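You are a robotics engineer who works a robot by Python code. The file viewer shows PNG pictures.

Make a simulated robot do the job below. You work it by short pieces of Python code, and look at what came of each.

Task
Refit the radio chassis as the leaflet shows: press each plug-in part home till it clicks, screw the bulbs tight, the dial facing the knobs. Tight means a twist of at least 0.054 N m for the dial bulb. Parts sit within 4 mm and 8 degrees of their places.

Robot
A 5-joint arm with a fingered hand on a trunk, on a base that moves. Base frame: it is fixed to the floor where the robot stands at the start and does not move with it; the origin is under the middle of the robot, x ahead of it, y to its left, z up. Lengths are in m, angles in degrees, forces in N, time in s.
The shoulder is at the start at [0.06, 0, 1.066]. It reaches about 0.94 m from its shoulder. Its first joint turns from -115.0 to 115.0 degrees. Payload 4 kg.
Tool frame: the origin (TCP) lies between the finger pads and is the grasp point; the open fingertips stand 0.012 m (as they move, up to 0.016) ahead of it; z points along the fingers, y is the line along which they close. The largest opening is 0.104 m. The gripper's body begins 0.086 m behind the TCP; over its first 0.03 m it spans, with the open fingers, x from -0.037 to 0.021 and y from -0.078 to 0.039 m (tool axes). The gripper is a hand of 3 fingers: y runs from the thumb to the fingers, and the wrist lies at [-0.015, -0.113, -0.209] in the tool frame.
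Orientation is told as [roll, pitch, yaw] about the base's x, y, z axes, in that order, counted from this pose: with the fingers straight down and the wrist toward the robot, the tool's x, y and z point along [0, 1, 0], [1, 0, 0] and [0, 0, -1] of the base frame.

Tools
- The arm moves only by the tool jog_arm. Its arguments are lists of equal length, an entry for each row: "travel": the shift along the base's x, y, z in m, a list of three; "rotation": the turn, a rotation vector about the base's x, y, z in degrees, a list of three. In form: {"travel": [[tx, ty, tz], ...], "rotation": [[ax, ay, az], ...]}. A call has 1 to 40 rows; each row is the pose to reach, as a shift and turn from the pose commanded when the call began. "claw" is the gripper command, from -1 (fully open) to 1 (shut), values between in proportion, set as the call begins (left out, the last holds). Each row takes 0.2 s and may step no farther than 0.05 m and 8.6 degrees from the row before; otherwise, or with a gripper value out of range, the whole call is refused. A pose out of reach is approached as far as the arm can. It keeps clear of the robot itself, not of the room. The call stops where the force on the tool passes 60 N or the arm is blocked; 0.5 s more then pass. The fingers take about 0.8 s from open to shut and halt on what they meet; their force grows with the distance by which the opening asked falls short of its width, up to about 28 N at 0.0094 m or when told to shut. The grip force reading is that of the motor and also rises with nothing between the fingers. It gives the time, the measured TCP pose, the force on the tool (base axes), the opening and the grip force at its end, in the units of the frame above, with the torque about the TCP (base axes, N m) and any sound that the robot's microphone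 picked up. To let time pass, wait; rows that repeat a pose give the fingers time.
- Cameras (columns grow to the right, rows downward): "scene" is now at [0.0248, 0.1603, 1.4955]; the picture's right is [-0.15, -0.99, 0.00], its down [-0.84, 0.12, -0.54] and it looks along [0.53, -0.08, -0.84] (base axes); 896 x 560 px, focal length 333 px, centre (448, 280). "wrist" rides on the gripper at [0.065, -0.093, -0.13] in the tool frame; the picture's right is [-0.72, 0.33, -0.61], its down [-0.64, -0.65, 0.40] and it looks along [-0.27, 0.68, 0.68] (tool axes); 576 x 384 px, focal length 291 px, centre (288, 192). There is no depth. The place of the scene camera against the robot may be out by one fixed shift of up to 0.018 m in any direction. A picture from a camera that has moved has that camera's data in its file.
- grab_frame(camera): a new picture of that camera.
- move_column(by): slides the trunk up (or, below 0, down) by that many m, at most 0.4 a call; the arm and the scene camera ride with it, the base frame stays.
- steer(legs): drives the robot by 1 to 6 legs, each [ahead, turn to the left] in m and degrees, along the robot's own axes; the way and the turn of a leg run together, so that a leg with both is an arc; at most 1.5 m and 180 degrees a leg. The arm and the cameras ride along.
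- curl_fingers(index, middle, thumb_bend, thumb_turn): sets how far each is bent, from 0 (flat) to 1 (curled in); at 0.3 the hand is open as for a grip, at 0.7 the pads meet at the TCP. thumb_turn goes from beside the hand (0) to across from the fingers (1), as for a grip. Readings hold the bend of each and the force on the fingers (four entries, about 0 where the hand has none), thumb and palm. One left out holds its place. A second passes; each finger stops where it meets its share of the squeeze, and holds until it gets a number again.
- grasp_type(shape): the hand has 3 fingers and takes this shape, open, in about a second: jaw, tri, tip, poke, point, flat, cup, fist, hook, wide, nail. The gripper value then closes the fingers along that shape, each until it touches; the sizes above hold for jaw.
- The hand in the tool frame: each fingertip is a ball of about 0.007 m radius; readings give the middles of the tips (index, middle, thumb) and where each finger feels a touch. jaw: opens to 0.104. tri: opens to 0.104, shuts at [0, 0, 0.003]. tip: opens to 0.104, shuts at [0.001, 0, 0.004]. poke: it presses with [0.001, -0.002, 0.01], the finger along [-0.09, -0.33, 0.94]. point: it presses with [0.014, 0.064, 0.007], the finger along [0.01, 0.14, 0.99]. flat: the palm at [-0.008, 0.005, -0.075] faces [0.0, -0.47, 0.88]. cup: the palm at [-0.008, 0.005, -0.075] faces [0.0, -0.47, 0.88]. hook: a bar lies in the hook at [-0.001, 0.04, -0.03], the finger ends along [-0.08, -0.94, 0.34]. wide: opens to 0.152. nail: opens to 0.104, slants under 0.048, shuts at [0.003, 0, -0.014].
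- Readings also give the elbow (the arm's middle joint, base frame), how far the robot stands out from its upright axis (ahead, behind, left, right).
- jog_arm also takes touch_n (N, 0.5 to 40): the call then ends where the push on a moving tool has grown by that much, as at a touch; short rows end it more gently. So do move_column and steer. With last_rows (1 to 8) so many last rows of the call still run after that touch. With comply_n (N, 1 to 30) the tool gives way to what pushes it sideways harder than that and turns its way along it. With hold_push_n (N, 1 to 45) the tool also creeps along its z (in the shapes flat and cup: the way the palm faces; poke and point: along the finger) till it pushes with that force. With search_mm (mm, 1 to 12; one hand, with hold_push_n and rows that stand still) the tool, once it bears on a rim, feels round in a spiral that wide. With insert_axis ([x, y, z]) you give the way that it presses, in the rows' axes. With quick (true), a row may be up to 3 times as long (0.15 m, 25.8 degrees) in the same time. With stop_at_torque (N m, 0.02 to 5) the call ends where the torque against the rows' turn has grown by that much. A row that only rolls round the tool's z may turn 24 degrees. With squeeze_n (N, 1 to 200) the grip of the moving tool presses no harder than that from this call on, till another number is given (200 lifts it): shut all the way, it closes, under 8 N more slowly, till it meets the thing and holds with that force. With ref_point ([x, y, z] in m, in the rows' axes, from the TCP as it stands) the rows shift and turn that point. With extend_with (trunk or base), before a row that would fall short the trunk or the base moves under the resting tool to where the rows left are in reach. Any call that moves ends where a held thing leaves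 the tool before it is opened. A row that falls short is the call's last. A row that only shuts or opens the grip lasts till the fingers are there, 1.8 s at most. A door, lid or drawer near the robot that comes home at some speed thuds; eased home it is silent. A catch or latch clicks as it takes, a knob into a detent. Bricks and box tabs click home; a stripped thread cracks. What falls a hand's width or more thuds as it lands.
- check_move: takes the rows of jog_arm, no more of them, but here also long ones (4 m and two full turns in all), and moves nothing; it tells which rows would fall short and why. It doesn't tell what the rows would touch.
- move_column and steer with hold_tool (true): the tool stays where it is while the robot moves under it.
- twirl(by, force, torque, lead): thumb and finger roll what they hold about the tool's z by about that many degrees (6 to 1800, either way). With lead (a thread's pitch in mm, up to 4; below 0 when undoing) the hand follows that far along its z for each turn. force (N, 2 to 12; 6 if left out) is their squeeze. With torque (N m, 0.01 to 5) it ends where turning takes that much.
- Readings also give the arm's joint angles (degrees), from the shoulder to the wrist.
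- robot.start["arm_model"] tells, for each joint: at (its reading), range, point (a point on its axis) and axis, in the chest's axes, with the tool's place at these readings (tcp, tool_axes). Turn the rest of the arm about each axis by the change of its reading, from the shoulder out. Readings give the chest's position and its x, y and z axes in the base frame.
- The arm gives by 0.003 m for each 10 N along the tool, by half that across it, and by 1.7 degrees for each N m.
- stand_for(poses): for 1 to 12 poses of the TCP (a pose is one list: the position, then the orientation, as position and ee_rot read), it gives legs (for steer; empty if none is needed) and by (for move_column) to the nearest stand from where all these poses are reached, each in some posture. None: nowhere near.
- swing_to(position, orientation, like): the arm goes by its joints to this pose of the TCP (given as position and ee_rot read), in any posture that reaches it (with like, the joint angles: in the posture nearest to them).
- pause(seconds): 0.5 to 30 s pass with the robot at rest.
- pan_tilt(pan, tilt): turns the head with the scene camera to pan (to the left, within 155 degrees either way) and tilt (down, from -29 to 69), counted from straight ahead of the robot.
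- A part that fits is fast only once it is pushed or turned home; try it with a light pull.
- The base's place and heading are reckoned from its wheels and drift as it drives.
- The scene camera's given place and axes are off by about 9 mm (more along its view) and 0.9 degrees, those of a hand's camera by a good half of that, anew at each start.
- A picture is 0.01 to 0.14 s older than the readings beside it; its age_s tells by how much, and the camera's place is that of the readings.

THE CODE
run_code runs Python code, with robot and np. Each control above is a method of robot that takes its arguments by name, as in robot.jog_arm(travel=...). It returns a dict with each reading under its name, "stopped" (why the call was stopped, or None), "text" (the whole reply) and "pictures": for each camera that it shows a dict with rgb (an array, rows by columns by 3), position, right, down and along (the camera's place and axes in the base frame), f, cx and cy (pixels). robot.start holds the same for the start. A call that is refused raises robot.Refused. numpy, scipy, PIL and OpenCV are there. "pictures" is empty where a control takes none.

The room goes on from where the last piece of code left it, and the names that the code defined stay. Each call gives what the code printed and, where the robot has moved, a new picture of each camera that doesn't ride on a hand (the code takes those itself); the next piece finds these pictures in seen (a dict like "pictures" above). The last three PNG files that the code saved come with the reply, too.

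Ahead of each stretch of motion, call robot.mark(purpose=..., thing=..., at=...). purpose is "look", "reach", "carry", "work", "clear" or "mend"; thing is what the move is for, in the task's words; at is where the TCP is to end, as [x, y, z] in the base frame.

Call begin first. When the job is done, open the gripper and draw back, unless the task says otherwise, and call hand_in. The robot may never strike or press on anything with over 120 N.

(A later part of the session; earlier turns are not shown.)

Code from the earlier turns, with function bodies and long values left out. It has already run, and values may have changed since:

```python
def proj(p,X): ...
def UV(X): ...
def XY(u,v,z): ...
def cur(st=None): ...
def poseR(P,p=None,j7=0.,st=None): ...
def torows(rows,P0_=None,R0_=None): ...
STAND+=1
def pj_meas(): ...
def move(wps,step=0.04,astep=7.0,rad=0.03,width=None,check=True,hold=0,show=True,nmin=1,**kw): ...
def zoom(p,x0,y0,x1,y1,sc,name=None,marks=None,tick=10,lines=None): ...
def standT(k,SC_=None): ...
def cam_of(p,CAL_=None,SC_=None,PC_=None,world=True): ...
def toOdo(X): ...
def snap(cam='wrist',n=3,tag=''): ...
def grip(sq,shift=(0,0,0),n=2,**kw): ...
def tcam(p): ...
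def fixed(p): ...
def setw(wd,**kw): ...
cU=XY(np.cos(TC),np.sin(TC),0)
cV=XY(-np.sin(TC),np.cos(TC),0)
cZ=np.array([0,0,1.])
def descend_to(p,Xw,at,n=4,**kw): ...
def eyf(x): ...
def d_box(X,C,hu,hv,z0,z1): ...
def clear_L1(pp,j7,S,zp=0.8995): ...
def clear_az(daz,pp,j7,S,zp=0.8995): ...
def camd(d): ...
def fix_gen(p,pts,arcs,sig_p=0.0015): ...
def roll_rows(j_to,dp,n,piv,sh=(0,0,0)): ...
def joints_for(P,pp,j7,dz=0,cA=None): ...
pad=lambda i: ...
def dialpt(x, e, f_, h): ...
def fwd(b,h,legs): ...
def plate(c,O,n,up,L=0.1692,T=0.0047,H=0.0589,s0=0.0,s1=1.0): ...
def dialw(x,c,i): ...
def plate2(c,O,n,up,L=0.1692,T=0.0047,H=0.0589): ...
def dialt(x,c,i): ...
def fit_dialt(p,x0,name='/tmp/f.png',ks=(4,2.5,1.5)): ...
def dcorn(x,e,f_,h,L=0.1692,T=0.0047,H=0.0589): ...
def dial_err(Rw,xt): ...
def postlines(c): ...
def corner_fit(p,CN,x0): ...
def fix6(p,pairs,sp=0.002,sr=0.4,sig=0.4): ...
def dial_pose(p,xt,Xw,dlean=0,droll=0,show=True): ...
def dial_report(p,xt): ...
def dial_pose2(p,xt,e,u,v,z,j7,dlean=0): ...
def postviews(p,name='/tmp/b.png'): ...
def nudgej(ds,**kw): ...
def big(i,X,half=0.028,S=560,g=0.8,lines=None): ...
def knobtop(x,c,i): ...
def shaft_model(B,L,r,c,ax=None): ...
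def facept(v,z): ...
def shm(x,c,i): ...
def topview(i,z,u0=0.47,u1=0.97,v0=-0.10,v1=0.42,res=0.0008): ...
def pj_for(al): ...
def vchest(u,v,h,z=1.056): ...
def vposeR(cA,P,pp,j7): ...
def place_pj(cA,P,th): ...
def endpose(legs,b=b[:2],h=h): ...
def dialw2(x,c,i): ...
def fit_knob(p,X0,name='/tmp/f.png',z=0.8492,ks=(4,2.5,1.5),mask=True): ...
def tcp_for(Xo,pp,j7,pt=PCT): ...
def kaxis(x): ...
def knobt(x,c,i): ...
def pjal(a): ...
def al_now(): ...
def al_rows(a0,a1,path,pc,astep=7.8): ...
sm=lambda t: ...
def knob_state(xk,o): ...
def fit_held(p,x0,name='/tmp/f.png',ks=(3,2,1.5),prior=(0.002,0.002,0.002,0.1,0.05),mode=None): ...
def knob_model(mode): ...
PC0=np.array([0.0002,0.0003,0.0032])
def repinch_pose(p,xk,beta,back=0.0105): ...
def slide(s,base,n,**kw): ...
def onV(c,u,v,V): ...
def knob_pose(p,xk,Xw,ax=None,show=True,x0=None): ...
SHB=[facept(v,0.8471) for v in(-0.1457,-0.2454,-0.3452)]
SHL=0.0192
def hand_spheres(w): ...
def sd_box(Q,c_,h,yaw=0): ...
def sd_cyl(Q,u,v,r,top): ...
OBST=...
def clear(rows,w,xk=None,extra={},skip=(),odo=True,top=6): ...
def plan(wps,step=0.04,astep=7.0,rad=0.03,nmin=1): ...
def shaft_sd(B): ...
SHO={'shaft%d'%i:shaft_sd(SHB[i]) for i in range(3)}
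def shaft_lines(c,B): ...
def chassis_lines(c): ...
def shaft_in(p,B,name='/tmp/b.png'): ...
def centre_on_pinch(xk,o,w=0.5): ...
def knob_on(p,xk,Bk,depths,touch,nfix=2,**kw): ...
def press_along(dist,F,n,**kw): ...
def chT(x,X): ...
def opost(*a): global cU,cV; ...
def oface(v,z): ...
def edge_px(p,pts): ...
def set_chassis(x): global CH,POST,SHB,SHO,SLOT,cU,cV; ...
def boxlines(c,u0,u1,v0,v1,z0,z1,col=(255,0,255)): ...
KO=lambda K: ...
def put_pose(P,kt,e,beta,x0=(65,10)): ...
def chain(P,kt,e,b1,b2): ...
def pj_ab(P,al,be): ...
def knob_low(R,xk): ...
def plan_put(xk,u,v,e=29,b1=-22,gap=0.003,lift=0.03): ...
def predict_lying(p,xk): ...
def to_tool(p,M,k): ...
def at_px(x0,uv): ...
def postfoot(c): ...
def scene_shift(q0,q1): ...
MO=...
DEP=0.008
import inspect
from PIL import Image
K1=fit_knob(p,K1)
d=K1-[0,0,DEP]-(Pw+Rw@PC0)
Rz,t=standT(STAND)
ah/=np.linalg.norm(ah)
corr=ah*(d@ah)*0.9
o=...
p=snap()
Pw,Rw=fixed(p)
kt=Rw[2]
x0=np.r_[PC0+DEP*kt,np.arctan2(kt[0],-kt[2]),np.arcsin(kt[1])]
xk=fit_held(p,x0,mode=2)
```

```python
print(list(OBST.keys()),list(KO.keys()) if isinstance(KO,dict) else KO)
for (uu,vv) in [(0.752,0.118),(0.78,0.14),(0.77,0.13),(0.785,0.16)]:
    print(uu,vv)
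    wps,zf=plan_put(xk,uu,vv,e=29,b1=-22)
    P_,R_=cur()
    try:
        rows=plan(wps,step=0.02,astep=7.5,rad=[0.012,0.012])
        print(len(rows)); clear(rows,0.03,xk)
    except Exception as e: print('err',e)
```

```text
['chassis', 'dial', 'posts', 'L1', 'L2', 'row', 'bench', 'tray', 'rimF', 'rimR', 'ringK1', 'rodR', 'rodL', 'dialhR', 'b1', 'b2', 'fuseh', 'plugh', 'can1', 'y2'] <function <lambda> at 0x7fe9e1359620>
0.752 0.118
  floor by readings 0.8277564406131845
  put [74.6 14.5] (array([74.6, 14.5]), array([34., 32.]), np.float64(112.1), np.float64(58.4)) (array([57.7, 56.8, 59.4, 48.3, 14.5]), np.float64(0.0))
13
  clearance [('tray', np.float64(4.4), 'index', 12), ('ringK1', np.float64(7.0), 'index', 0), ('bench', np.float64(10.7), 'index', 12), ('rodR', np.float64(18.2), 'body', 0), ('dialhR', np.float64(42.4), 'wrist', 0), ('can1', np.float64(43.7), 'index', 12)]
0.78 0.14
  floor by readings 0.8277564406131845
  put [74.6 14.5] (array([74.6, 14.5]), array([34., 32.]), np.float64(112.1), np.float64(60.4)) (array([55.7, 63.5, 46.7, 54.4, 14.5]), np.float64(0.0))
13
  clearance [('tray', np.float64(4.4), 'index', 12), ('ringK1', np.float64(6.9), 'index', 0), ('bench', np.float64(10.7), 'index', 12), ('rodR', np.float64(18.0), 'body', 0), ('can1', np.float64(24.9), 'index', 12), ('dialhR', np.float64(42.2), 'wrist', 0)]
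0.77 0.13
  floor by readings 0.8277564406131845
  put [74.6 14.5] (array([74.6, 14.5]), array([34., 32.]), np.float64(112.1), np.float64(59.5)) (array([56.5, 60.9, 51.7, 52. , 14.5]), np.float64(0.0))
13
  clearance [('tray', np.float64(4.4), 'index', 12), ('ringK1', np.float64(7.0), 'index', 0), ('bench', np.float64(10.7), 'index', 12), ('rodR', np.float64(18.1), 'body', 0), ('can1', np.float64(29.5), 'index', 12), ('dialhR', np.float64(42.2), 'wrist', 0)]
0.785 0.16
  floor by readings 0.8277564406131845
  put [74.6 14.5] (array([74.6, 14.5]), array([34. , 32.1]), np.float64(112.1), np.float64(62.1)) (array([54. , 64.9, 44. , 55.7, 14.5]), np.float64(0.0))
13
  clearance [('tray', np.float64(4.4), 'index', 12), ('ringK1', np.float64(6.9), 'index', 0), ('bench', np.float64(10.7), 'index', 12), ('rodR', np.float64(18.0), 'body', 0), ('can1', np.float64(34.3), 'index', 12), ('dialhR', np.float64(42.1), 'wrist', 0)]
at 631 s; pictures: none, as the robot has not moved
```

```python
wps,zf=plan_put(xk,0.752,0.118,e=29,b1=-22)
Rz,t=standT(STAND)
robot.mark(purpose='carry',thing='knob',at=[float(v) for v in wps[-1][0]])
o=move(wps,rad=[0.012,0.012],step=0.02,astep=7.5)
o=nudgej([(0,0,-z,0,0) for z in(1.5,2.8,4,5,6,7,8)],touch_n=2)
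p=snap(); xk=fit_held(p,xk,mode=2); knob_state(xk,o)
P_,R_=cur(); print('low by readings',P_[2]+knob_low(R_,xk),zf)
M,k2=predict_lying(p,xk); print(UV(M),UV(k2))
```

```text
floor by readings 0.8277564406131845
  put [74.6 14.5] (array([74.6, 14.5]), array([34., 32.]), np.float64(112.1), np.float64(58.4)) (array([57.7, 56.8, 59.4, 48.3, 14.5]), np.float64(0.0))
t 634.0 P [0.6669, 0.3823, 0.8546] e [4.1, 21.9, 1.8] F [-0.1, 0.1, -0.7] T [0.01, -0.04, -0.02] w 0.0257 g 8.7 stop: None {'touch': [[0.0012, 0.0155, 0.0039], None, [0.0003, -0.0156, 0.0002]], "joints allow a turn about the tool's z of": [0.0, 0.0]}
   err mm [-1.  -2.9  2. ] rot [-0.02 -0.1  -0.13]
t 636.2 P [0.6681, 0.3847, 0.8485] e [4.1, 21.9, 1.8] F [-0.5, -0.8, 0.3] T [0.04, -0.01, -0.02] w 0.0262 g 7.8 stop: stopped in row 7: the force on the tool changed by as much as was asked; the commanded pose now lies on the row's line, as far along as the tool got {'touch': [[0.0006, 0.015, 0.0041], None, [0.0011, -0.0148, 0.0013]], "joints allow a turn about the tool's z of": [0.0, 0.0], 'stopped in row 7': "the force on the tool changed by as much as was asked; the commanded pose now lies on the row's line, as far along as the tool got"}
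  F bench [-0.7 -0.6  0.3] [7.0, 0.0, 0.1, 0.0, 7.4, 0.0] HEARD None
  efit n 47 rms px 0.27 x [ 0.0074  0.0004 -0.0002  1.1165  0.0146] sd mm [0.23 0.35 0.5  6.88 8.56]
  mouth mm [ 7.4  0.4 -0.2] theta,phi [64.   0.8]
  pinch [-0.1 -1.   3.5] behind mouth 8.4 off axis [ 0.  -1.3  0. ] knob tilt from up 62.5 alpha 3.9 F [-0.5 -0.8  0.3] [7.0, 0.0, 0.1, 0.0, 7.4, 0.0]
low by readings 0.8244459295600985 0.8277564406131845
[0.7575 0.1298 0.8408] [0.5146 0.8537 0.0802]
at 636 s; pictures: scene, f.png
```

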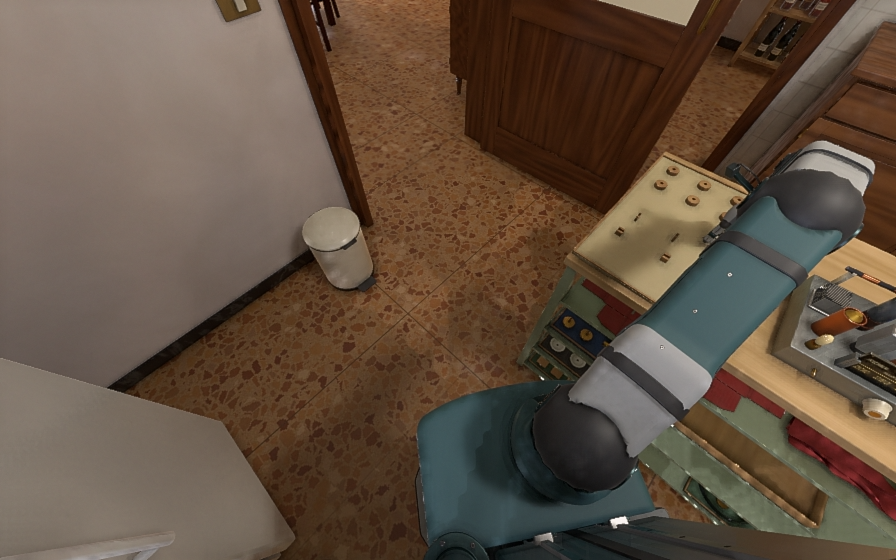

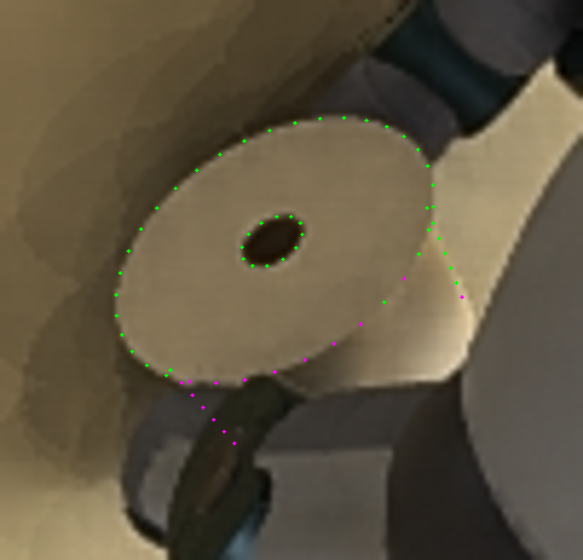

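```python
o=setw(0.039)
p=snap(); x0=to_tool(p,M,k2); print(x0[:3]*1000,np.degrees(x0[3:]))
c=tcam(p); uv=proj(c,x0[:3]); print(uv)
zoom(p,int(uv[0])-70,int(uv[1])-60,int(uv[0])+70,int(uv[1])+60,6,name='/tmp/z.png',marks=[uv])
```

```text
t 637.5 P [0.6678, 0.3836, 0.8492] e [4.2, 21.8, 1.8] F [-1.2, -0.3, 2.2] T [-0.05, -0.08, -0.01] w 0.0375 g 0.1 stop: None {'mean force': [-0.25, 0.01, 1.13], 'touch': [[0.0032, 0.0268, 0.0118], None, None], "joints allow a turn about the tool's z of": [0.0, 0.0]}
[14.8086  4.7927  7.6627] [84.8952 10.3108]
[259.0055 234.3462]
at 637 s; pictures: scene, z.png
```

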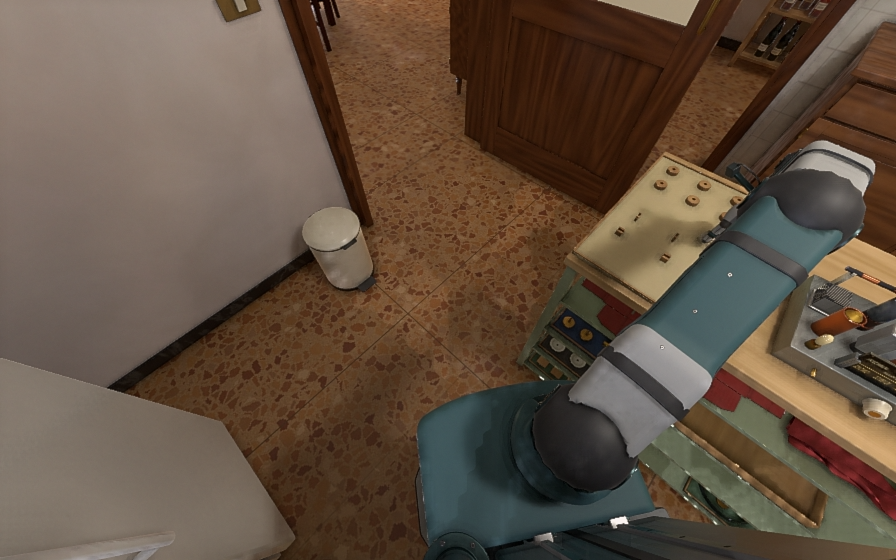

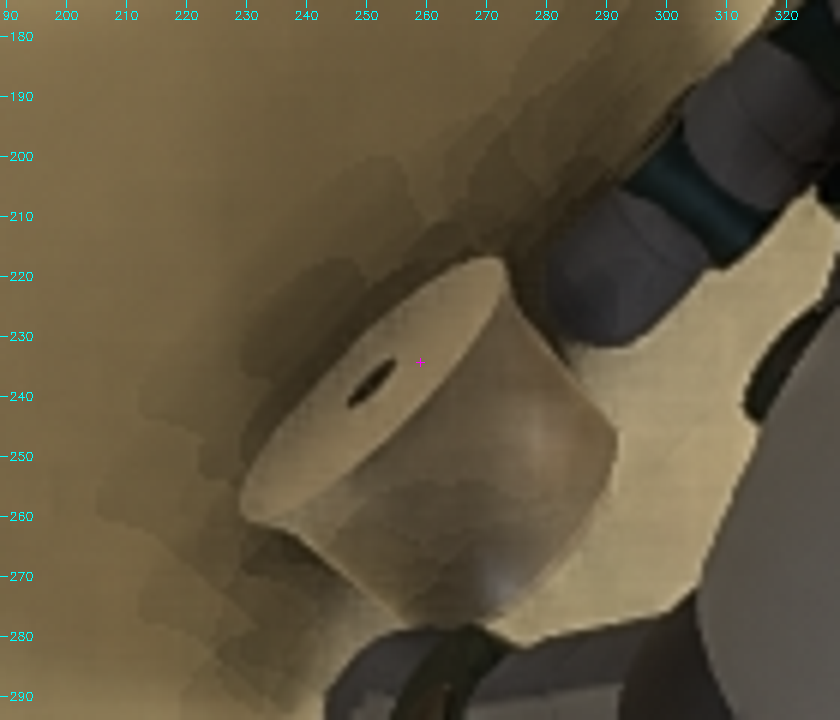

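```python
x1=at_px(x0,(251,238))
xk=fit_held(p,x1,mode=1,prior=(.003,.003,.003,.1,.1))
Pw,Rw=fixed(p); print(UV(Pw+Rw@xk[:3]),UV(Rw@kaxis(xk)),o['finger forces'],o['fingertips'])
s,base,x0=repinch_pose(p,xk,12,0.0135)
```

```text
efit n 56 rms px 0.31 x [0.0177 0.0003 0.009  1.5111 0.0989] sd mm [0.15 0.29 0.42 3.97 4.2 ]
  mouth mm [17.7  0.3  9. ] theta,phi [86.6  5.7]
[0.7541 0.134  0.8414] [0.439  0.8945 0.0848] [2.8, 0.1, 0.1, 0.1, 0.0, 0.0] [[-0.0007, 0.0246, 0.0039], [-0.009, -0.0041, -0.0474], [0.0001, -0.0268, 0.0027]]
  shift mm [-4.1  5.3 -5.6] p,j7 [74.4 14.4] -> [37.1 26.5] theta 106.4 (array([ 57.9,  43.9, 101.6, -18.4,  26.5]), np.float64(0.0))
at 637 s; pictures: f.png
```

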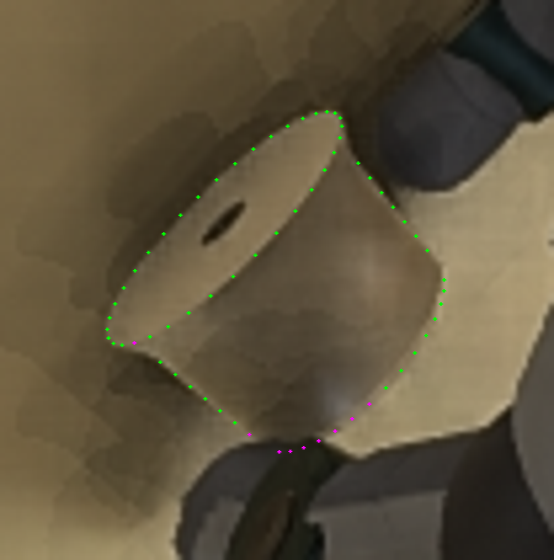

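```python
s[2]+=0.001
Rz,t=standT(STAND)
robot.mark(purpose='reach',thing='knob',at=[float(v) for v in s[:3]])
Mw=Pw+Rw@xk[:3]; kw_=Rw@kaxis(xk)
o=slide(s,base,8)
p=snap(); x0=to_tool(p,Mw,kw_); print(x0[:3]*1000,np.degrees(x0[3:]),o['finger forces'],o['fingertips'])
xk=fit_held(p,x0,mode=1,prior=(.003,.003,.003,.1,.1)); knob_state(xk,o)
```

```text
t 639.6 P [0.662, 0.3876, 0.846] e [21.2, -12.0, -7.0] F [-1.0, -0.6, 2.5] T [0.0, 0.13, 0.05] w 0.0389 g 0.0 stop: None {'touch': [None, None, [-0.0061, -0.0296, 0.0111]], "joints allow a turn about the tool's z of": [0.0, 0.0]}
[12.5075 -0.1357  9.0811] [106.3156   0.3347] [0.0, 0.0, 0.0, 0.1, 3.5, 0.1] [[-0.0001, 0.0274, 0.0041], [-0.0091, -0.0044, -0.0469], [0.0001, -0.0268, 0.0027]]
  efit n 51 rms px 0.35 x [ 0.0138 -0.0006  0.0068  1.8551  0.0052] sd mm [0.2  0.35 0.5  3.6  3.99]
  mouth mm [13.8 -0.6  6.8] theta,phi [106.3   0.3]
  pinch [0.  0.3 3.4] behind mouth 14.2 off axis [-0.2  1.   0.6] knob tilt from up 85.1 alpha 20.7 F [-1.  -0.6  2.5] [0.0, 0.0, 0.0, 0.1, 3.5, 0.1]
at 640 s; pictures: scene, f.png
```

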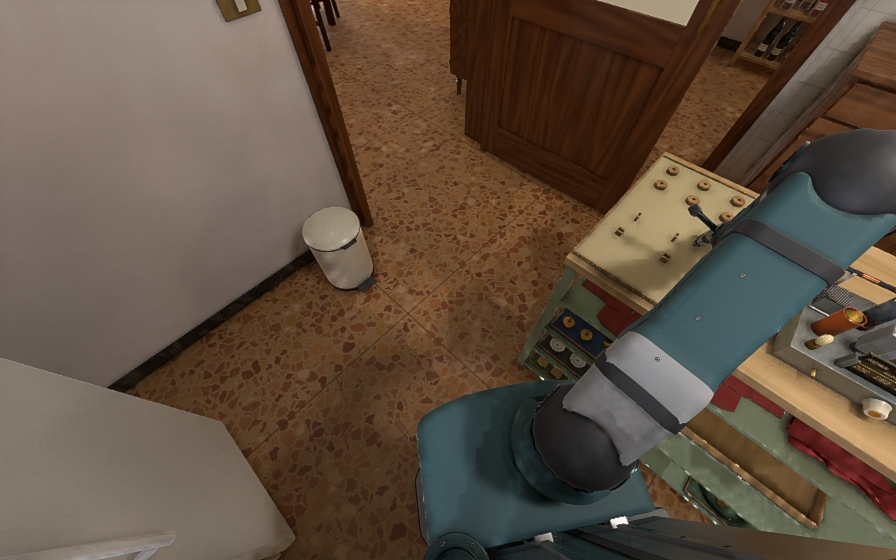

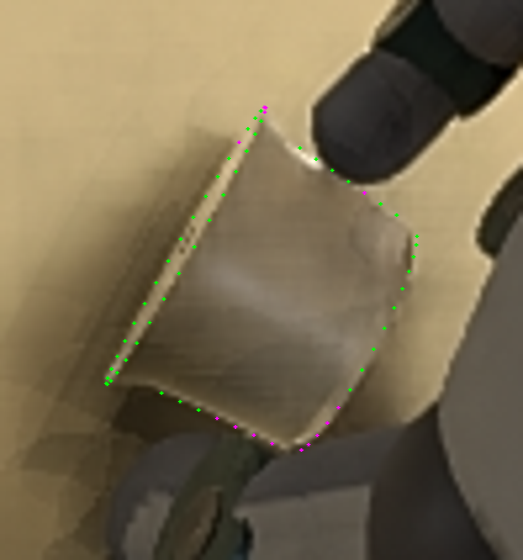

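```python
o=grip(8,shift=(0,0,0.0008),n=1)
if min(o['finger forces'][0],o['finger forces'][4])<2: o=grip(8,n=1)
p=snap(); xk=fit_held(p,xk,mode=1); knob_state(xk,o)
print(UV(SHB[0]),UV(cU),SHL)
s,base=knob_pose(p,xk,SHB[0]-cU*(SHL+0.007)); print(s,UV(Rz@s[:3]+t))
```

```text
t 640.9 P [0.6619, 0.3886, 0.8456] e [21.1, -11.9, -7.0] F [0.0, 0.0, 0.5] T [0.01, 0.02, 0.01] w 0.0222 g 3.6 stop: None {'touch': [[0.0008, 0.0126, 0.0039], None, [0.0014, -0.0157, 0.005]], "joints allow a turn about the tool's z of": [0.0, 0.0]}
   fingers [3.6, 0.0, 0.0, 0.1, 3.9, 0.0] [[-0.0001, 0.0173, 0.0042], [-0.0094, -0.0046, -0.0508], [-0.0004, -0.0222, 0.0028]] {'touch': [[0.0008, 0.0126, 0.0039], None, [0.0014, -0.0157, 0.005]]}
  efit n 46 rms px 0.28 x [ 0.0134 -0.0016  0.0064  1.85   -0.0092] sd mm [0.25 0.5  0.64 3.4  4.  ]
  mouth mm [13.4 -1.6  6.4] theta,phi [106.   -0.5]
  pinch [-0.2 -2.5  3.5] behind mouth 13.9 off axis [-0.3 -1.   0.9] knob tilt from up 85.2 alpha 20.6 F [0.  0.  0.5] [3.6, 0.0, 0.0, 0.1, 3.9, 0.0]
[ 0.5552 -0.1497  0.8471] [0.9994 0.0332 0.    ] 0.0192
  to go (along, left, up) mm [-233.  -278.9    4.5] axis yaw,elev [62.5  4.8] p,j7 [37.2 26.2] -> [73.3 57.2] (array([ 92. ,  32.6, 107.1,  23.5,  57.2]), np.float64(0.0)) y tilt -26.9
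[ 0.5369  0.0491  0.8486 73.2967 57.2305] [ 0.5145 -0.1535  0.8486]
at 641 s; pictures: scene, f.png
```

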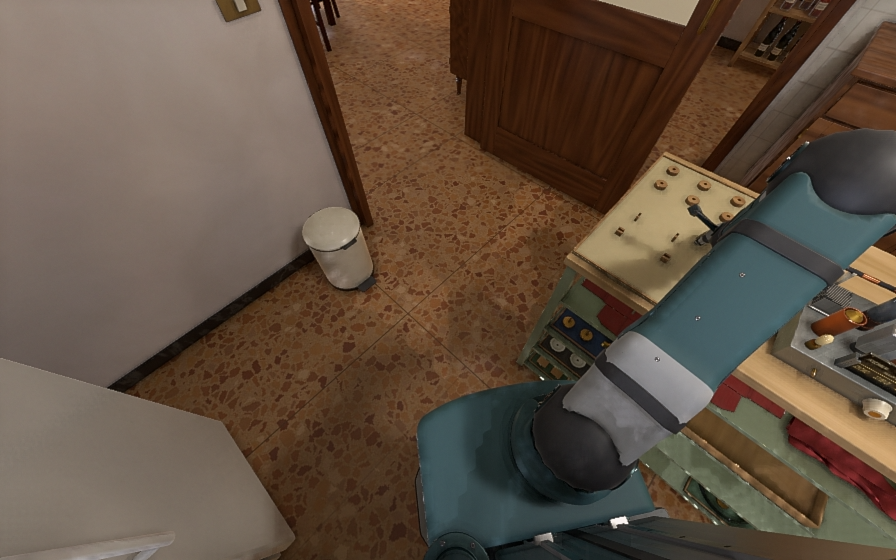

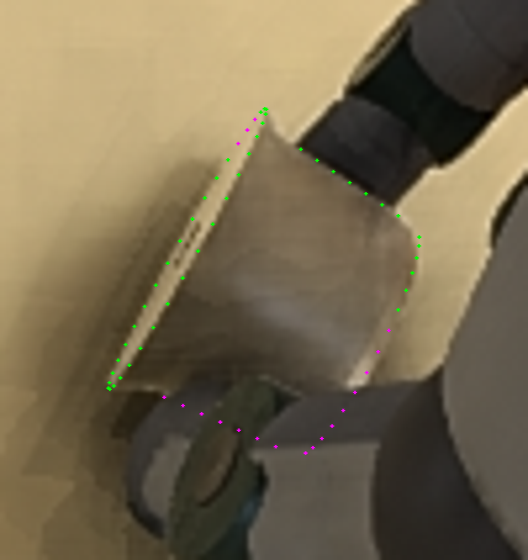

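```python
P_,R_=cur(); p0,j0=pj_meas(); print(UV(Rz@P_+t),p0,j0)
print(list(SHO.keys()),list(MO.keys()))
for wps in ([(P_+[0,0,0.04],p0+2,j0+1),(toOdo(XY(0.56,0.0,0.895)),62,45),(toOdo(XY(0.495,-0.09,0.88)),72,53),(s[:3],s[3],s[4])],
            [(P_+[-0.005,-0.008,0.04],p0+2,j0+1),(toOdo(XY(0.545,-0.01,0.895)),62,45),(toOdo(XY(0.495,-0.105,0.875)),72,54),(s[:3],s[3],s[4])]):
    rows=plan(wps,rad=[0.02,0.05,0.025]); print(len(rows)); clear(rows,0.028,xk,{**SHO,**MO},top=9)
    clear(rows[3:],0.028,xk,{**SHO,**MO},top=9)
    print(robot.check_move(**torows(rows,P_,poseR(P_,p0,j0)))['text'])
```

```text
[0.7471 0.1222 0.8441] 37.16456315469272 26.159025233639824
['shaft0', 'shaft1', 'shaft2'] ['knobR', 'knobM']
14
  clearance [('bench', np.float64(5.5), 'index', 13), ('shaft0', np.float64(9.8), 'knob', 12), ('tray', np.float64(12.1), 'knob', 0), ('chassis', np.float64(17.6), 'index', 9), ('knobM', np.float64(22.0), 'index', 13), ('L1', np.float64(23.9), 'index', 8), ('fuseh', np.float64(33.8), 'index', 3), ('b1', np.float64(35.1), 'knob', 4), ('rodR', np.float64(35.9), 'thumb', 0)]
  clearance [('bench', np.float64(5.5), 'index', 10), ('shaft0', np.float64(9.8), 'knob', 9), ('chassis', np.float64(17.6), 'index', 6), ('knobM', np.float64(22.0), 'index', 10), ('L1', np.float64(23.9), 'index', 5), ('fuseh', np.float64(33.8), 'index', 0), ('b1', np.float64(35.1), 'knob', 1), ('b2', np.float64(36.7), 'knob', 2), ('posts', np.float64(36.8), 'knob', 10)]
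every row is in reach
fingertips at the last pose, as now bent (base frame): [[0.543, 0.036, 0.838], [0.522, 0.024, 0.893], [0.53, 0.069, 0.857]]
14
  clearance [('bench', np.float64(5.5), 'index', 13), ('shaft0', np.float64(10.6), 'knob', 12), ('tray', np.float64(11.6), 'knob', 0), ('chassis', np.float64(18.0), 'index', 9), ('knobM', np.float64(22.0), 'index', 13), ('L1', np.float64(24.3), 'index', 8), ('fuseh', np.float64(32.9), 'index', 3), ('b1', np.float64(34.4), 'knob', 4), ('b2', np.float64(35.8), 'knob', 5)]
  clearance [('bench', np.float64(5.5), 'index', 10), ('shaft0', np.float64(10.6), 'knob', 9), ('chassis', np.float64(18.0), 'index', 6), ('knobM', np.float64(22.0), 'index', 10), ('L1', np.float64(24.3), 'index', 5), ('fuseh', np.float64(32.9), 'index', 0), ('b1', np.float64(34.4), 'knob', 1), ('b2', np.float64(35.8), 'knob', 2), ('posts', np.float64(36.8), 'knob', 10)]
every row is in reach
fingertips at the last pose, as now bent (base frame): [[0.543, 0.036, 0.838], [0.522, 0.024, 0.893], [0.53, 0.069, 0.857]]
at 641 s; pictures: scene
```

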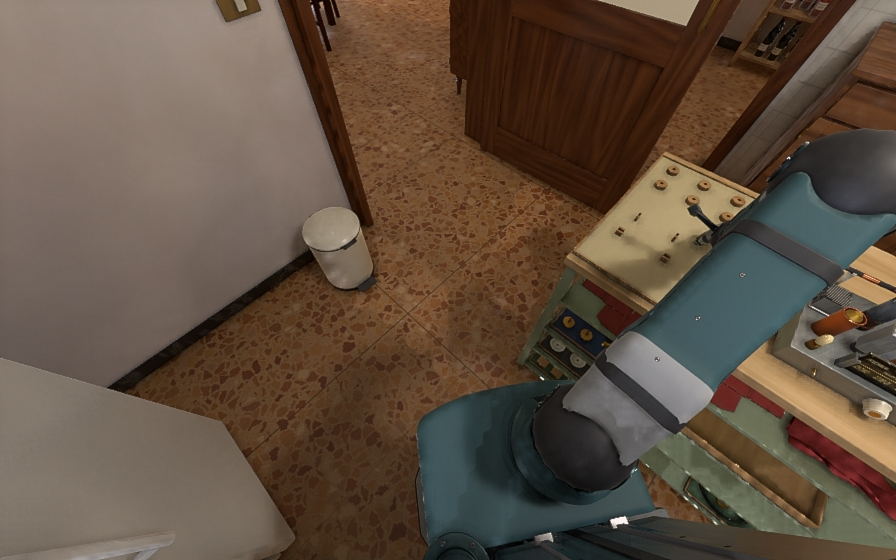

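```python
s2,_=knob_pose(p,xk,SHB[0]-cU*(0.003),show=False)
clear([(s2[:3],poseR(s2[:3],s2[3],s2[4]))],0.028,None,{**MO},top=9); clear([(s2[:3],poseR(s2[:3],s2[3],s2[4]))],0.042,None,{**MO},top=9)
wps=[(P_+[-0.005,-0.008,0.04],p0+2,j0+1),(toOdo(XY(0.54,-0.01,0.895)),62,45),(toOdo(XY(0.493,-0.105,0.875)),72,54),(s[:3],s[3],s[4])]
robot.mark(purpose='carry',thing='knob',at=[float(v) for v in s[:3]])
o=move(wps,rad=[0.02,0.05,0.025],squeeze_n=9)
p=snap(); xk=fit_held(p,xk,mode=1); knob_state(xk,o)
c=cam_of(p)
Image.fromarray(p['rgb']).resize((1152,768),Image.BICUBIC).save('/tmp/a.png')
```

```text
clearance [('bench', np.float64(5.2), 'index', 0), ('chassis', np.float64(8.6), 'thumb', 0), ('knobM', np.float64(15.8), 'index', 0), ('posts', np.float64(20.8), 'index', 0), ('L1', np.float64(23.5), 'thumb', 0), ('dial', np.float64(24.7), 'index', 0), ('row', np.float64(60.8), 'camera', 0), ('rimR', np.float64(94.9), 'thumb', 0), ('tray', np.float64(99.5), 'thumb', 0)]
  clearance [('bench', np.float64(-1.3), 'index', 0), ('knobM', np.float64(3.3), 'index', 0), ('chassis', np.float64(8.5), 'thumb', 0), ('posts', np.float64(21.3), 'index', 0), ('L1', np.float64(23.0), 'thumb', 0), ('dial', np.float64(25.3), 'index', 0), ('row', np.float64(60.8), 'camera', 0), ('rimR', np.float64(85.0), 'thumb', 0), ('tray', np.float64(90.1), 'thumb', 0)]
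t 644.2 P [0.5371, 0.0478, 0.8495] e [15.8, 26.9, -68.9] F [0.2, -0.6, 0.2] T [-0.02, -0.01, 0.0] w 0.0222 g 4.2 stop: None {'touch': [[0.0007, 0.013, 0.0042], None, [0.0011, -0.0151, 0.004]], "joints allow a turn about the tool's z of": [0.0, 0.0]}
   err mm [ 0.2 -1.3  0.9] rot [ 0.04 -0.05 -0.16]
  efit n 46 rms px 0.28 x [ 0.0132 -0.0018  0.0054  1.9076  0.0251] sd mm [0.26 0.54 0.65 3.51 3.73]
  mouth mm [13.2 -1.8  5.4] theta,phi [109.3   1.4]
  pinch [ 0.4 -1.8  3.6] behind mouth 12.7 off axis [-0.8  0.3  2.3] knob tilt from up 93.9 alpha 13.9 F [ 0.2 -0.6  0.2] [3.7, 0.0, 0.1, 0.1, 3.5, 0.0]
at 644 s; pictures: scene, f.png, a.png
```

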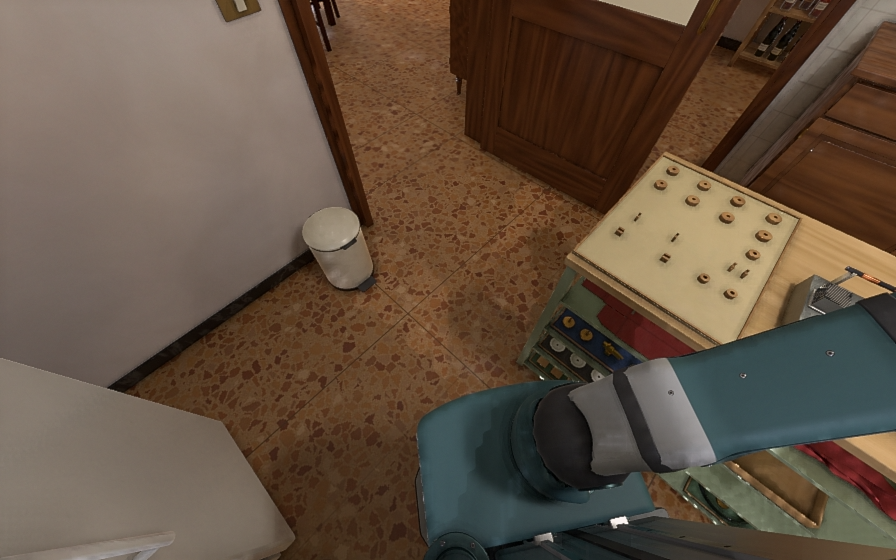

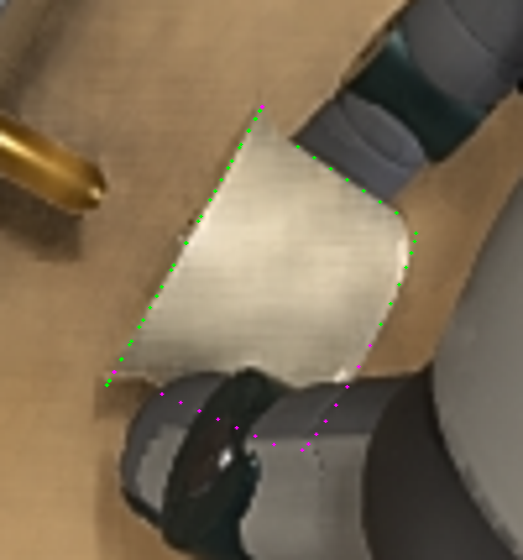

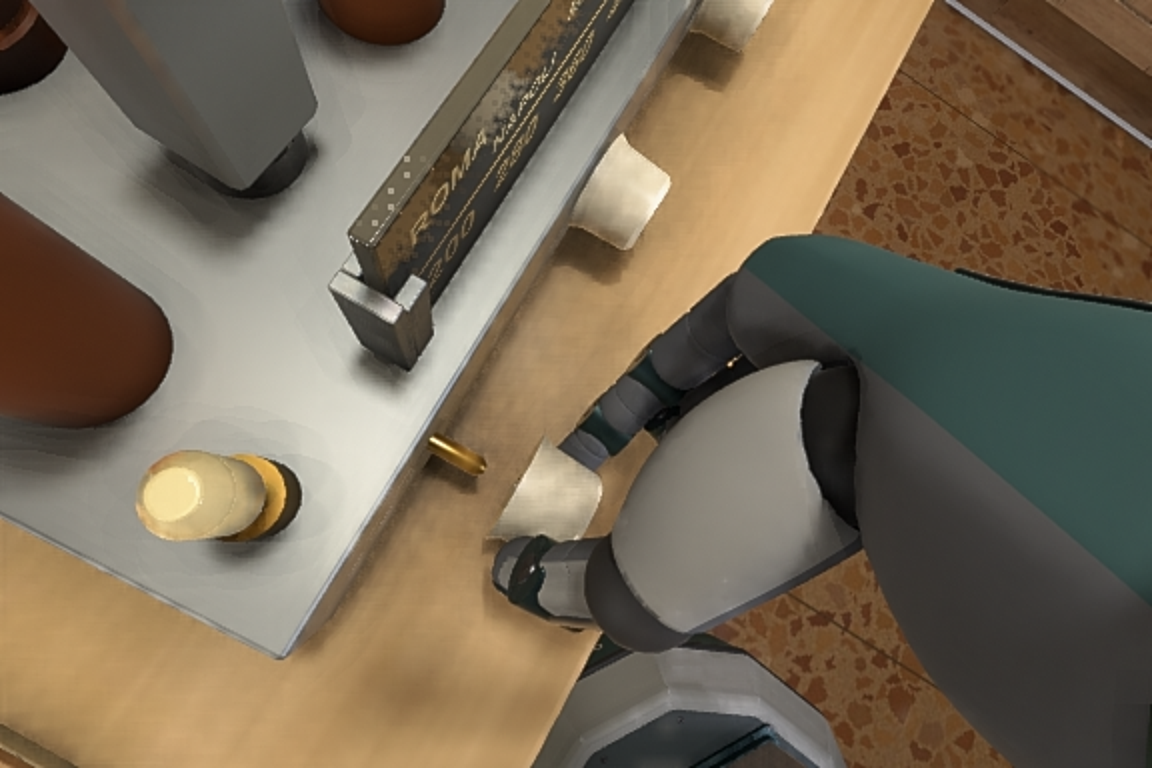

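```python
c=cam_of(p)
L=postlines(c)+postfoot(c)+shaft_lines(c,SHB[0])+chassis_lines(c)
zoom(p,155,125,225,195,12,name='/tmp/z1.png',lines=L,tick=5)
zoom(p,115,290,185,340,12,name='/tmp/z2.png',lines=L,tick=5)
zoom(p,205,200,315,290,9,name='/tmp/z3.png',lines=L,tick=5)
for k in [('bo','e','B'),('bo','o','B'),('fo','o','B'),('fo','o','F'),('fo','e','F'),('fi','e','F'),('fi','i','F'),('fo','e','0'),('bi','e','B')]:
    print(k,proj(c,chT(CH,opost('L',*k))).round(1))
print(proj(c,chT(CH,oface(-0.0875,0.8702))))
```

```text
('bo', 'e', 'B') [185.9 121.8]
('bo', 'o', 'B') [168.7 145.7]
('fo', 'o', 'B') [201.3 164.2]
('fo', 'o', 'F') [202.1 167.2]
('fo', 'e', 'F') [217.7 143.7]
('fi', 'e', 'F') [209.9 139.1]
('fi', 'i', 'F') [199.3 154.8]
('fo', 'e', '0') [220.  168.9]
('bi', 'e', 'B') [194.1 126.6]
[143.3832 330.458 ]
at 644 s; pictures: z1.png, z2.png, z3.png
```

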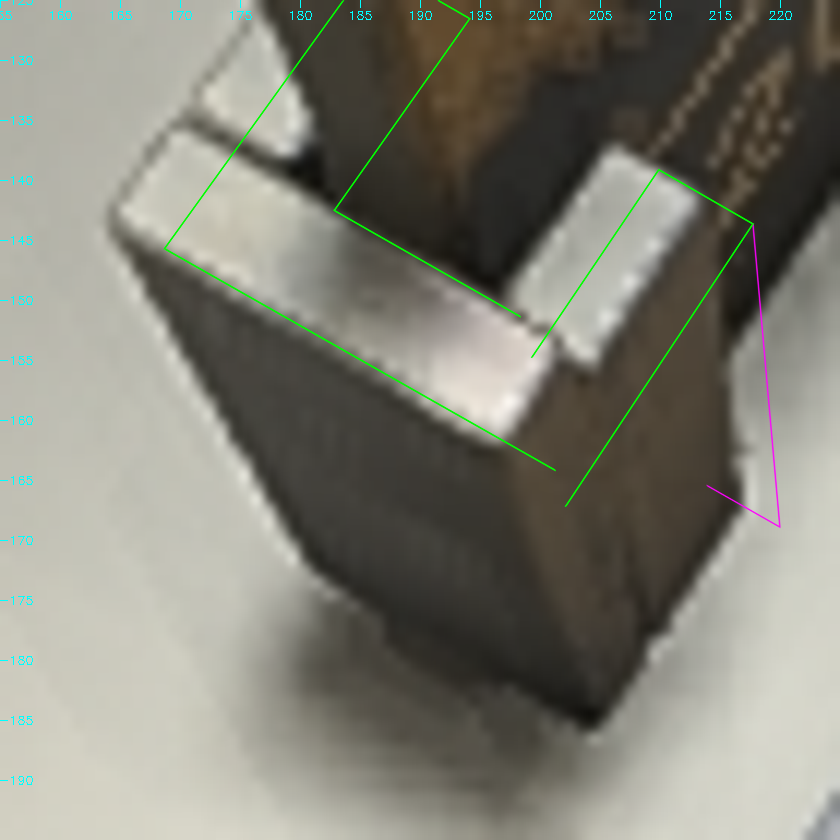

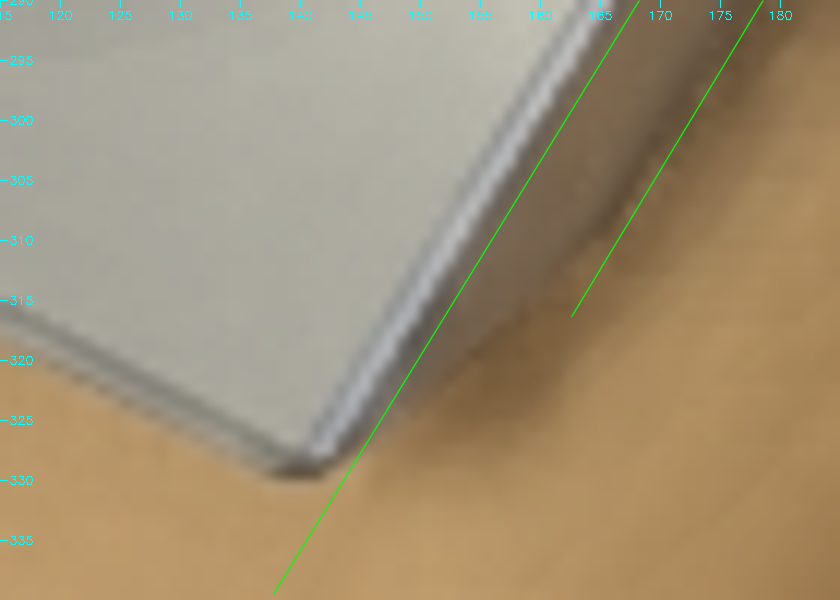

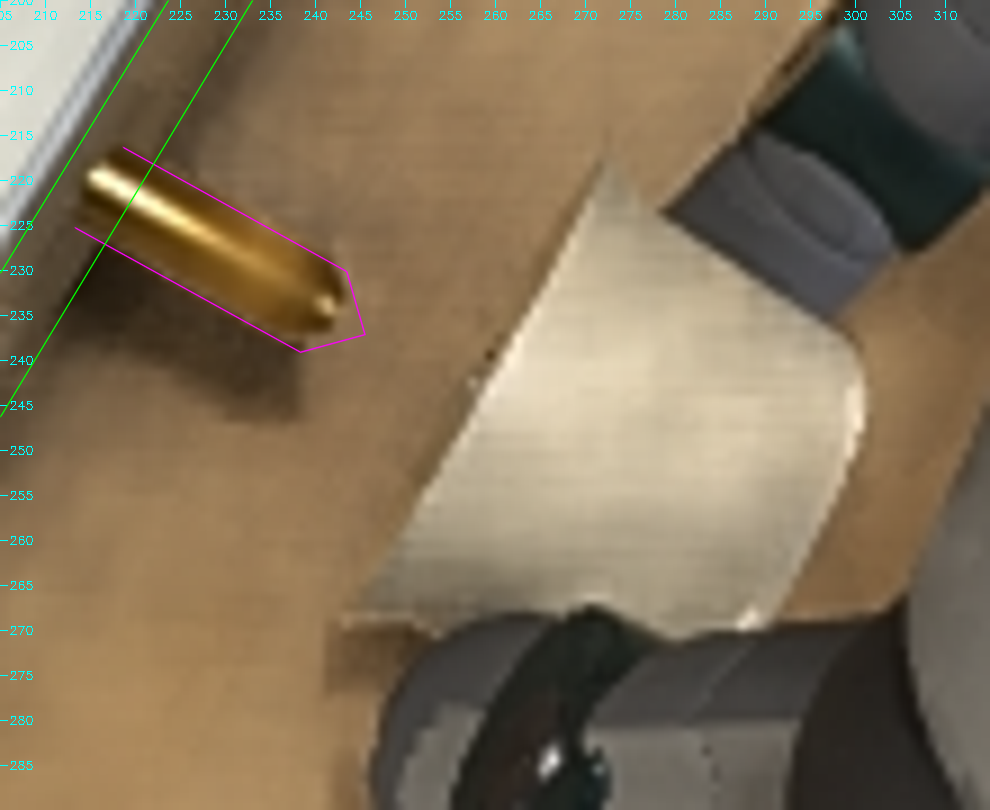

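```python
fix6(p,[(chT(CH,opost('L','bo','o','B')),(164.2,143.0)),(chT(CH,opost('L','fo','o','B')),(196.9,162.0)),(chT(CH,opost('L','fo','e','F')),(213.6,141.3)),(chT(CH,opost('L','fi','e','F')),(206.0,136.8)),(chT(CH,opost('L','fo','e','0')),(217.0,166.8)),(chT(CH,opost('L','fo','o','0')),(205.0,186.0)),(chT(CH,oface(-0.0875,0.8702)),(141.5,330.3))])
Bk=shaft_in(p,SHB[0]); print('shaft shift',((Bk-SHB[0])@np.array([cU,cV,cZ]).T*1000).round(2))
xprev=np.array([0.0134,-0.0016,0.0064,1.85,-0.0092])
tc=tcam(p)
def kl(x,col):
    k=kaxis(x); L=[(proj(tc,x[:3]+0.0171*np.array([np.cos(a)*e1+np.sin(a)*e2 for a in np.radians(np.arange(0,361,10))])),col) for e1 in [np.cross(k,[0,1,0])/np.linalg.norm(np.cross(k,[0,1,0]))] for e2 in [np.cross(k,e1)]]
    L+= [(proj(tc,x[:3]+0.0033*np.array([np.cos(a)*e1+np.sin(a)*e2 for a in np.radians(np.arange(0,361,10))])),col) for e1 in [np.cross(k,[0,1,0])/np.linalg.norm(np.cross(k,[0,1,0]))] for e2 in [np.cross(k,e1)]]
    return L
zoom(p,232,208,308,280,12,name='/tmp/z3.png',lines=kl(xprev,(0,255,0)),tick=5)
a=p['rgb'][208:280,232:308].astype(float); a=np.clip((a-a[20:50,0:12].mean((0,1)))*5+128,0,255).astype(np.uint8)
Image.fromarray(a).resize((76*12,72*12),Image.BICUBIC).save('/tmp/z4.png')
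```

```text
fix6 mm [-1.3 -0.2 -0.9] deg [ 0.1  -0.01 -0.58] res [-0.2  0.5  0.3 -0.1  0.2 -0.2 -0.2 -0.2  0.   0.2  0.1 -0.1 -0.3 -0.2]
  efit n 24 rms px 0.21 x [0.0002 0.     0.0029] sd mm [0.05 0.23 0.05]
shaft shift [0.03 0.16 0.  ]
at 644 s; pictures: b.png, z3.png, z4.png
```

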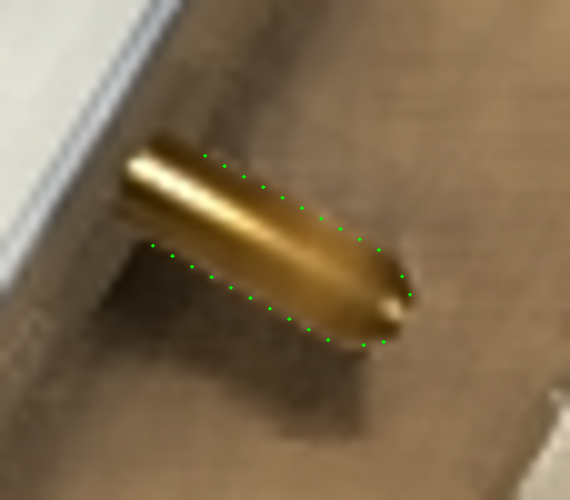

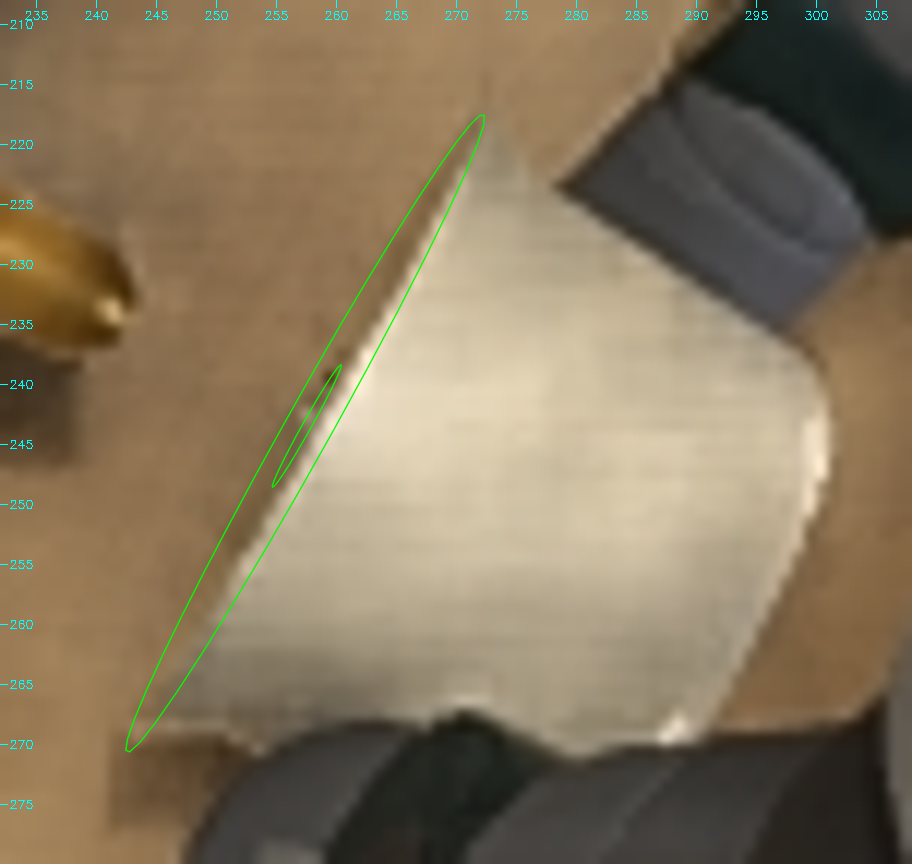

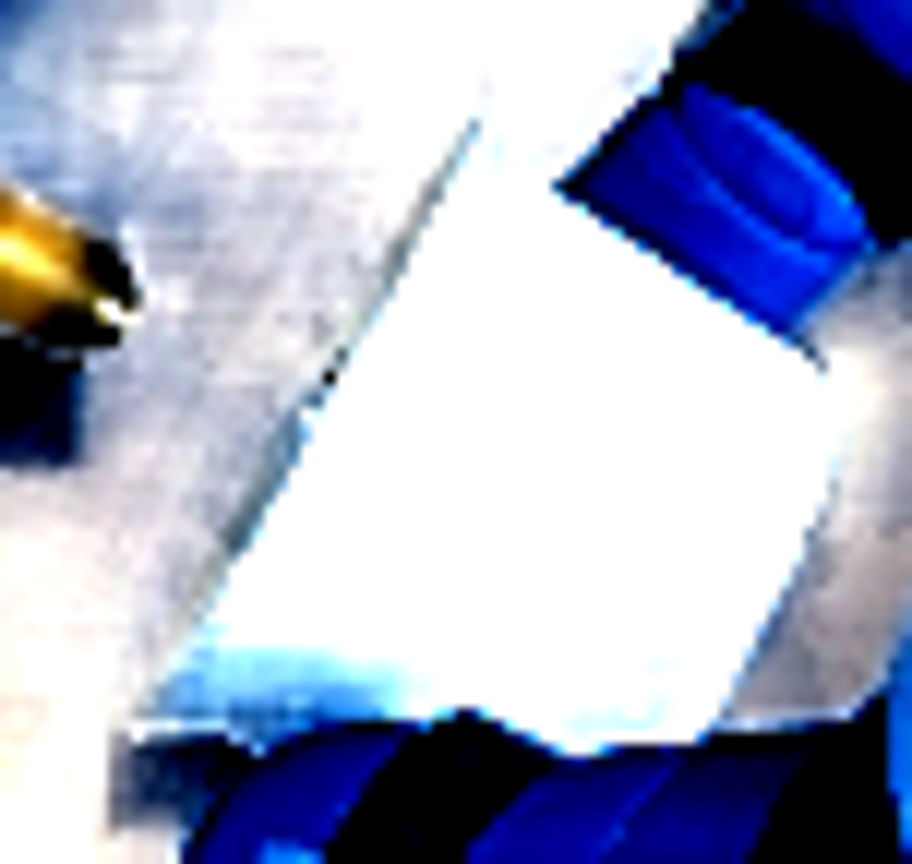

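```python
x0=at_px(xprev,(257.8,242.4)); x0[3]=np.radians(107.3); x0[4]=0.015
xa=fit_held(p,x0,mode=0,prior=(0.0008,0.0008,0.0008,0.03,0.04),ks=(2,1.5,1.2)); knob_state(xa,o); print(proj(tc,xa[:3]))
xk2=centre_on_pinch(xa,o,0.6); knob_state(xk2,o)
s,base=knob_pose(p,xk2,Bk-cU*SHL)
zoom(p,232,208,308,280,12,name='/tmp/z3.png',lines=kl(xk2,(0,255,0)),tick=5)
```

```text
efit n 41 rms px 0.32 x [ 0.0134 -0.0015  0.0058  1.886   0.0116] sd mm [0.27 0.38 0.48 9.31 6.49]
  mouth mm [13.4 -1.5  5.8] theta,phi [108.1   0.7]
  pinch [ 0.4 -1.8  3.6] behind mouth 13.1 off axis [-0.6 -0.2  1.8] knob tilt from up 92.5 alpha 13.9 F [ 0.2 -0.6  0.2] [3.7, 0.0, 0.1, 0.1, 3.5, 0.0]
[258.1502 242.9854]
  depth to pinch mm 1.5
  pinch [ 0.4 -1.8  3.6] behind mouth 13.0 off axis [-0.3 -0.6  1. ] knob tilt from up 92.5 alpha 13.9 F [ 0.2 -0.6  0.2] [3.7, 0.0, 0.1, 0.1, 3.5, 0.0]
  to go (along, left, up) mm [9.4 0.5 1.4] axis yaw,elev [-0.9 -2.4] p,j7 [73.3 57.3] -> [69.9 57.1] (array([ 91.4,  32.2, 108.6,  19.1,  57.1]), np.float64(0.0)) y tilt -24.6
at 644 s; pictures: f.png, z3.png
```

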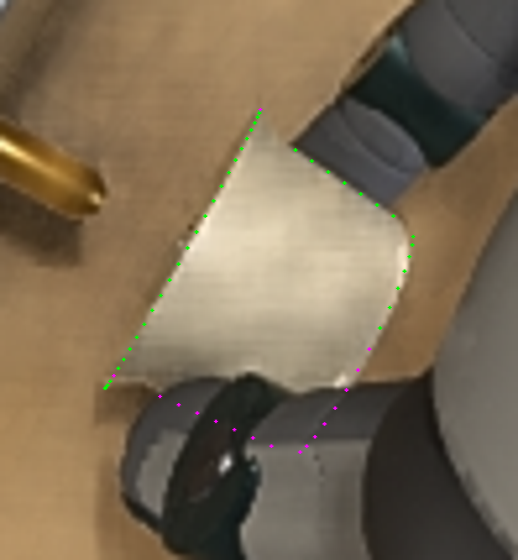

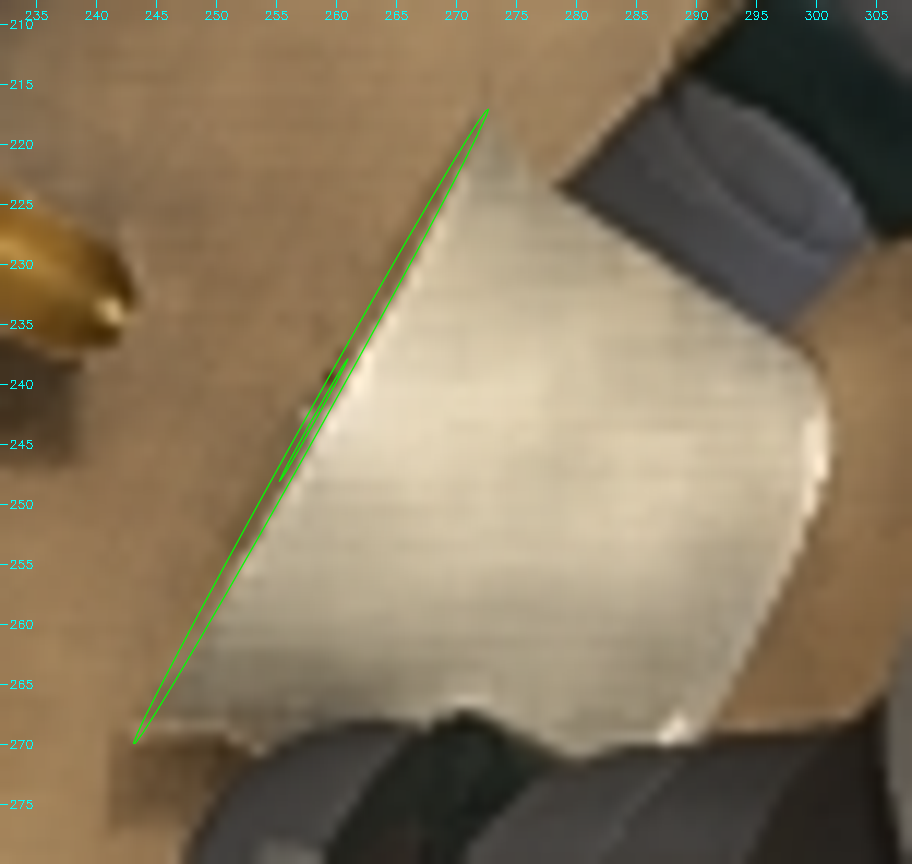

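```python
s2,_=knob_pose(p,xk2,Bk-cU*0.003,show=False)
robot.mark(purpose='work',thing='knob',at=[float(v) for v in s2[:3]])
o=knob_on(p,xk2,Bk,[-6.2,-3,-0.4,2,4.4,7,9.6,12.2,14.4,16.2,17.8,19.4],4.5)
p_pre=p; p=snap()
c=cam_of(p)
zoom(p,200,190,320,300,8,name='/tmp/z3.png',tick=5)
Image.fromarray(p['rgb']).resize((1152,768),Image.BICUBIC).save('/tmp/a.png')
```

```text
t 647.3 P [0.5612, 0.0582, 0.8486] e [18.7, 25.0, -66.7] F [-1.3, -2.3, 0.1] T [0.01, 0.02, 0.01] w 0.0229 g 7.3 stop: stopped in row 12: the force on the tool changed by as much as was asked; the commanded pose now lies on the row's line, as far along as the tool got {'touch': [[0.0006, 0.0142, 0.0036], None, [0.0007, -0.0152, 0.0027]], "joints allow a turn about the tool's z of": [0.0, 0.0], 'stopped in row 12': "the force on the tool changed by as much as was asked; the commanded pose now lies on the row's line, as far along as the tool got"}
  on shaft mm 17.4 F (along,left,up) [-2.1 -1.7  0.1] [6.5, 0.0, 0.1, 0.0, 5.4, 0.0] HEARD None
at 647 s; pictures: scene, z3.png, a.png
```

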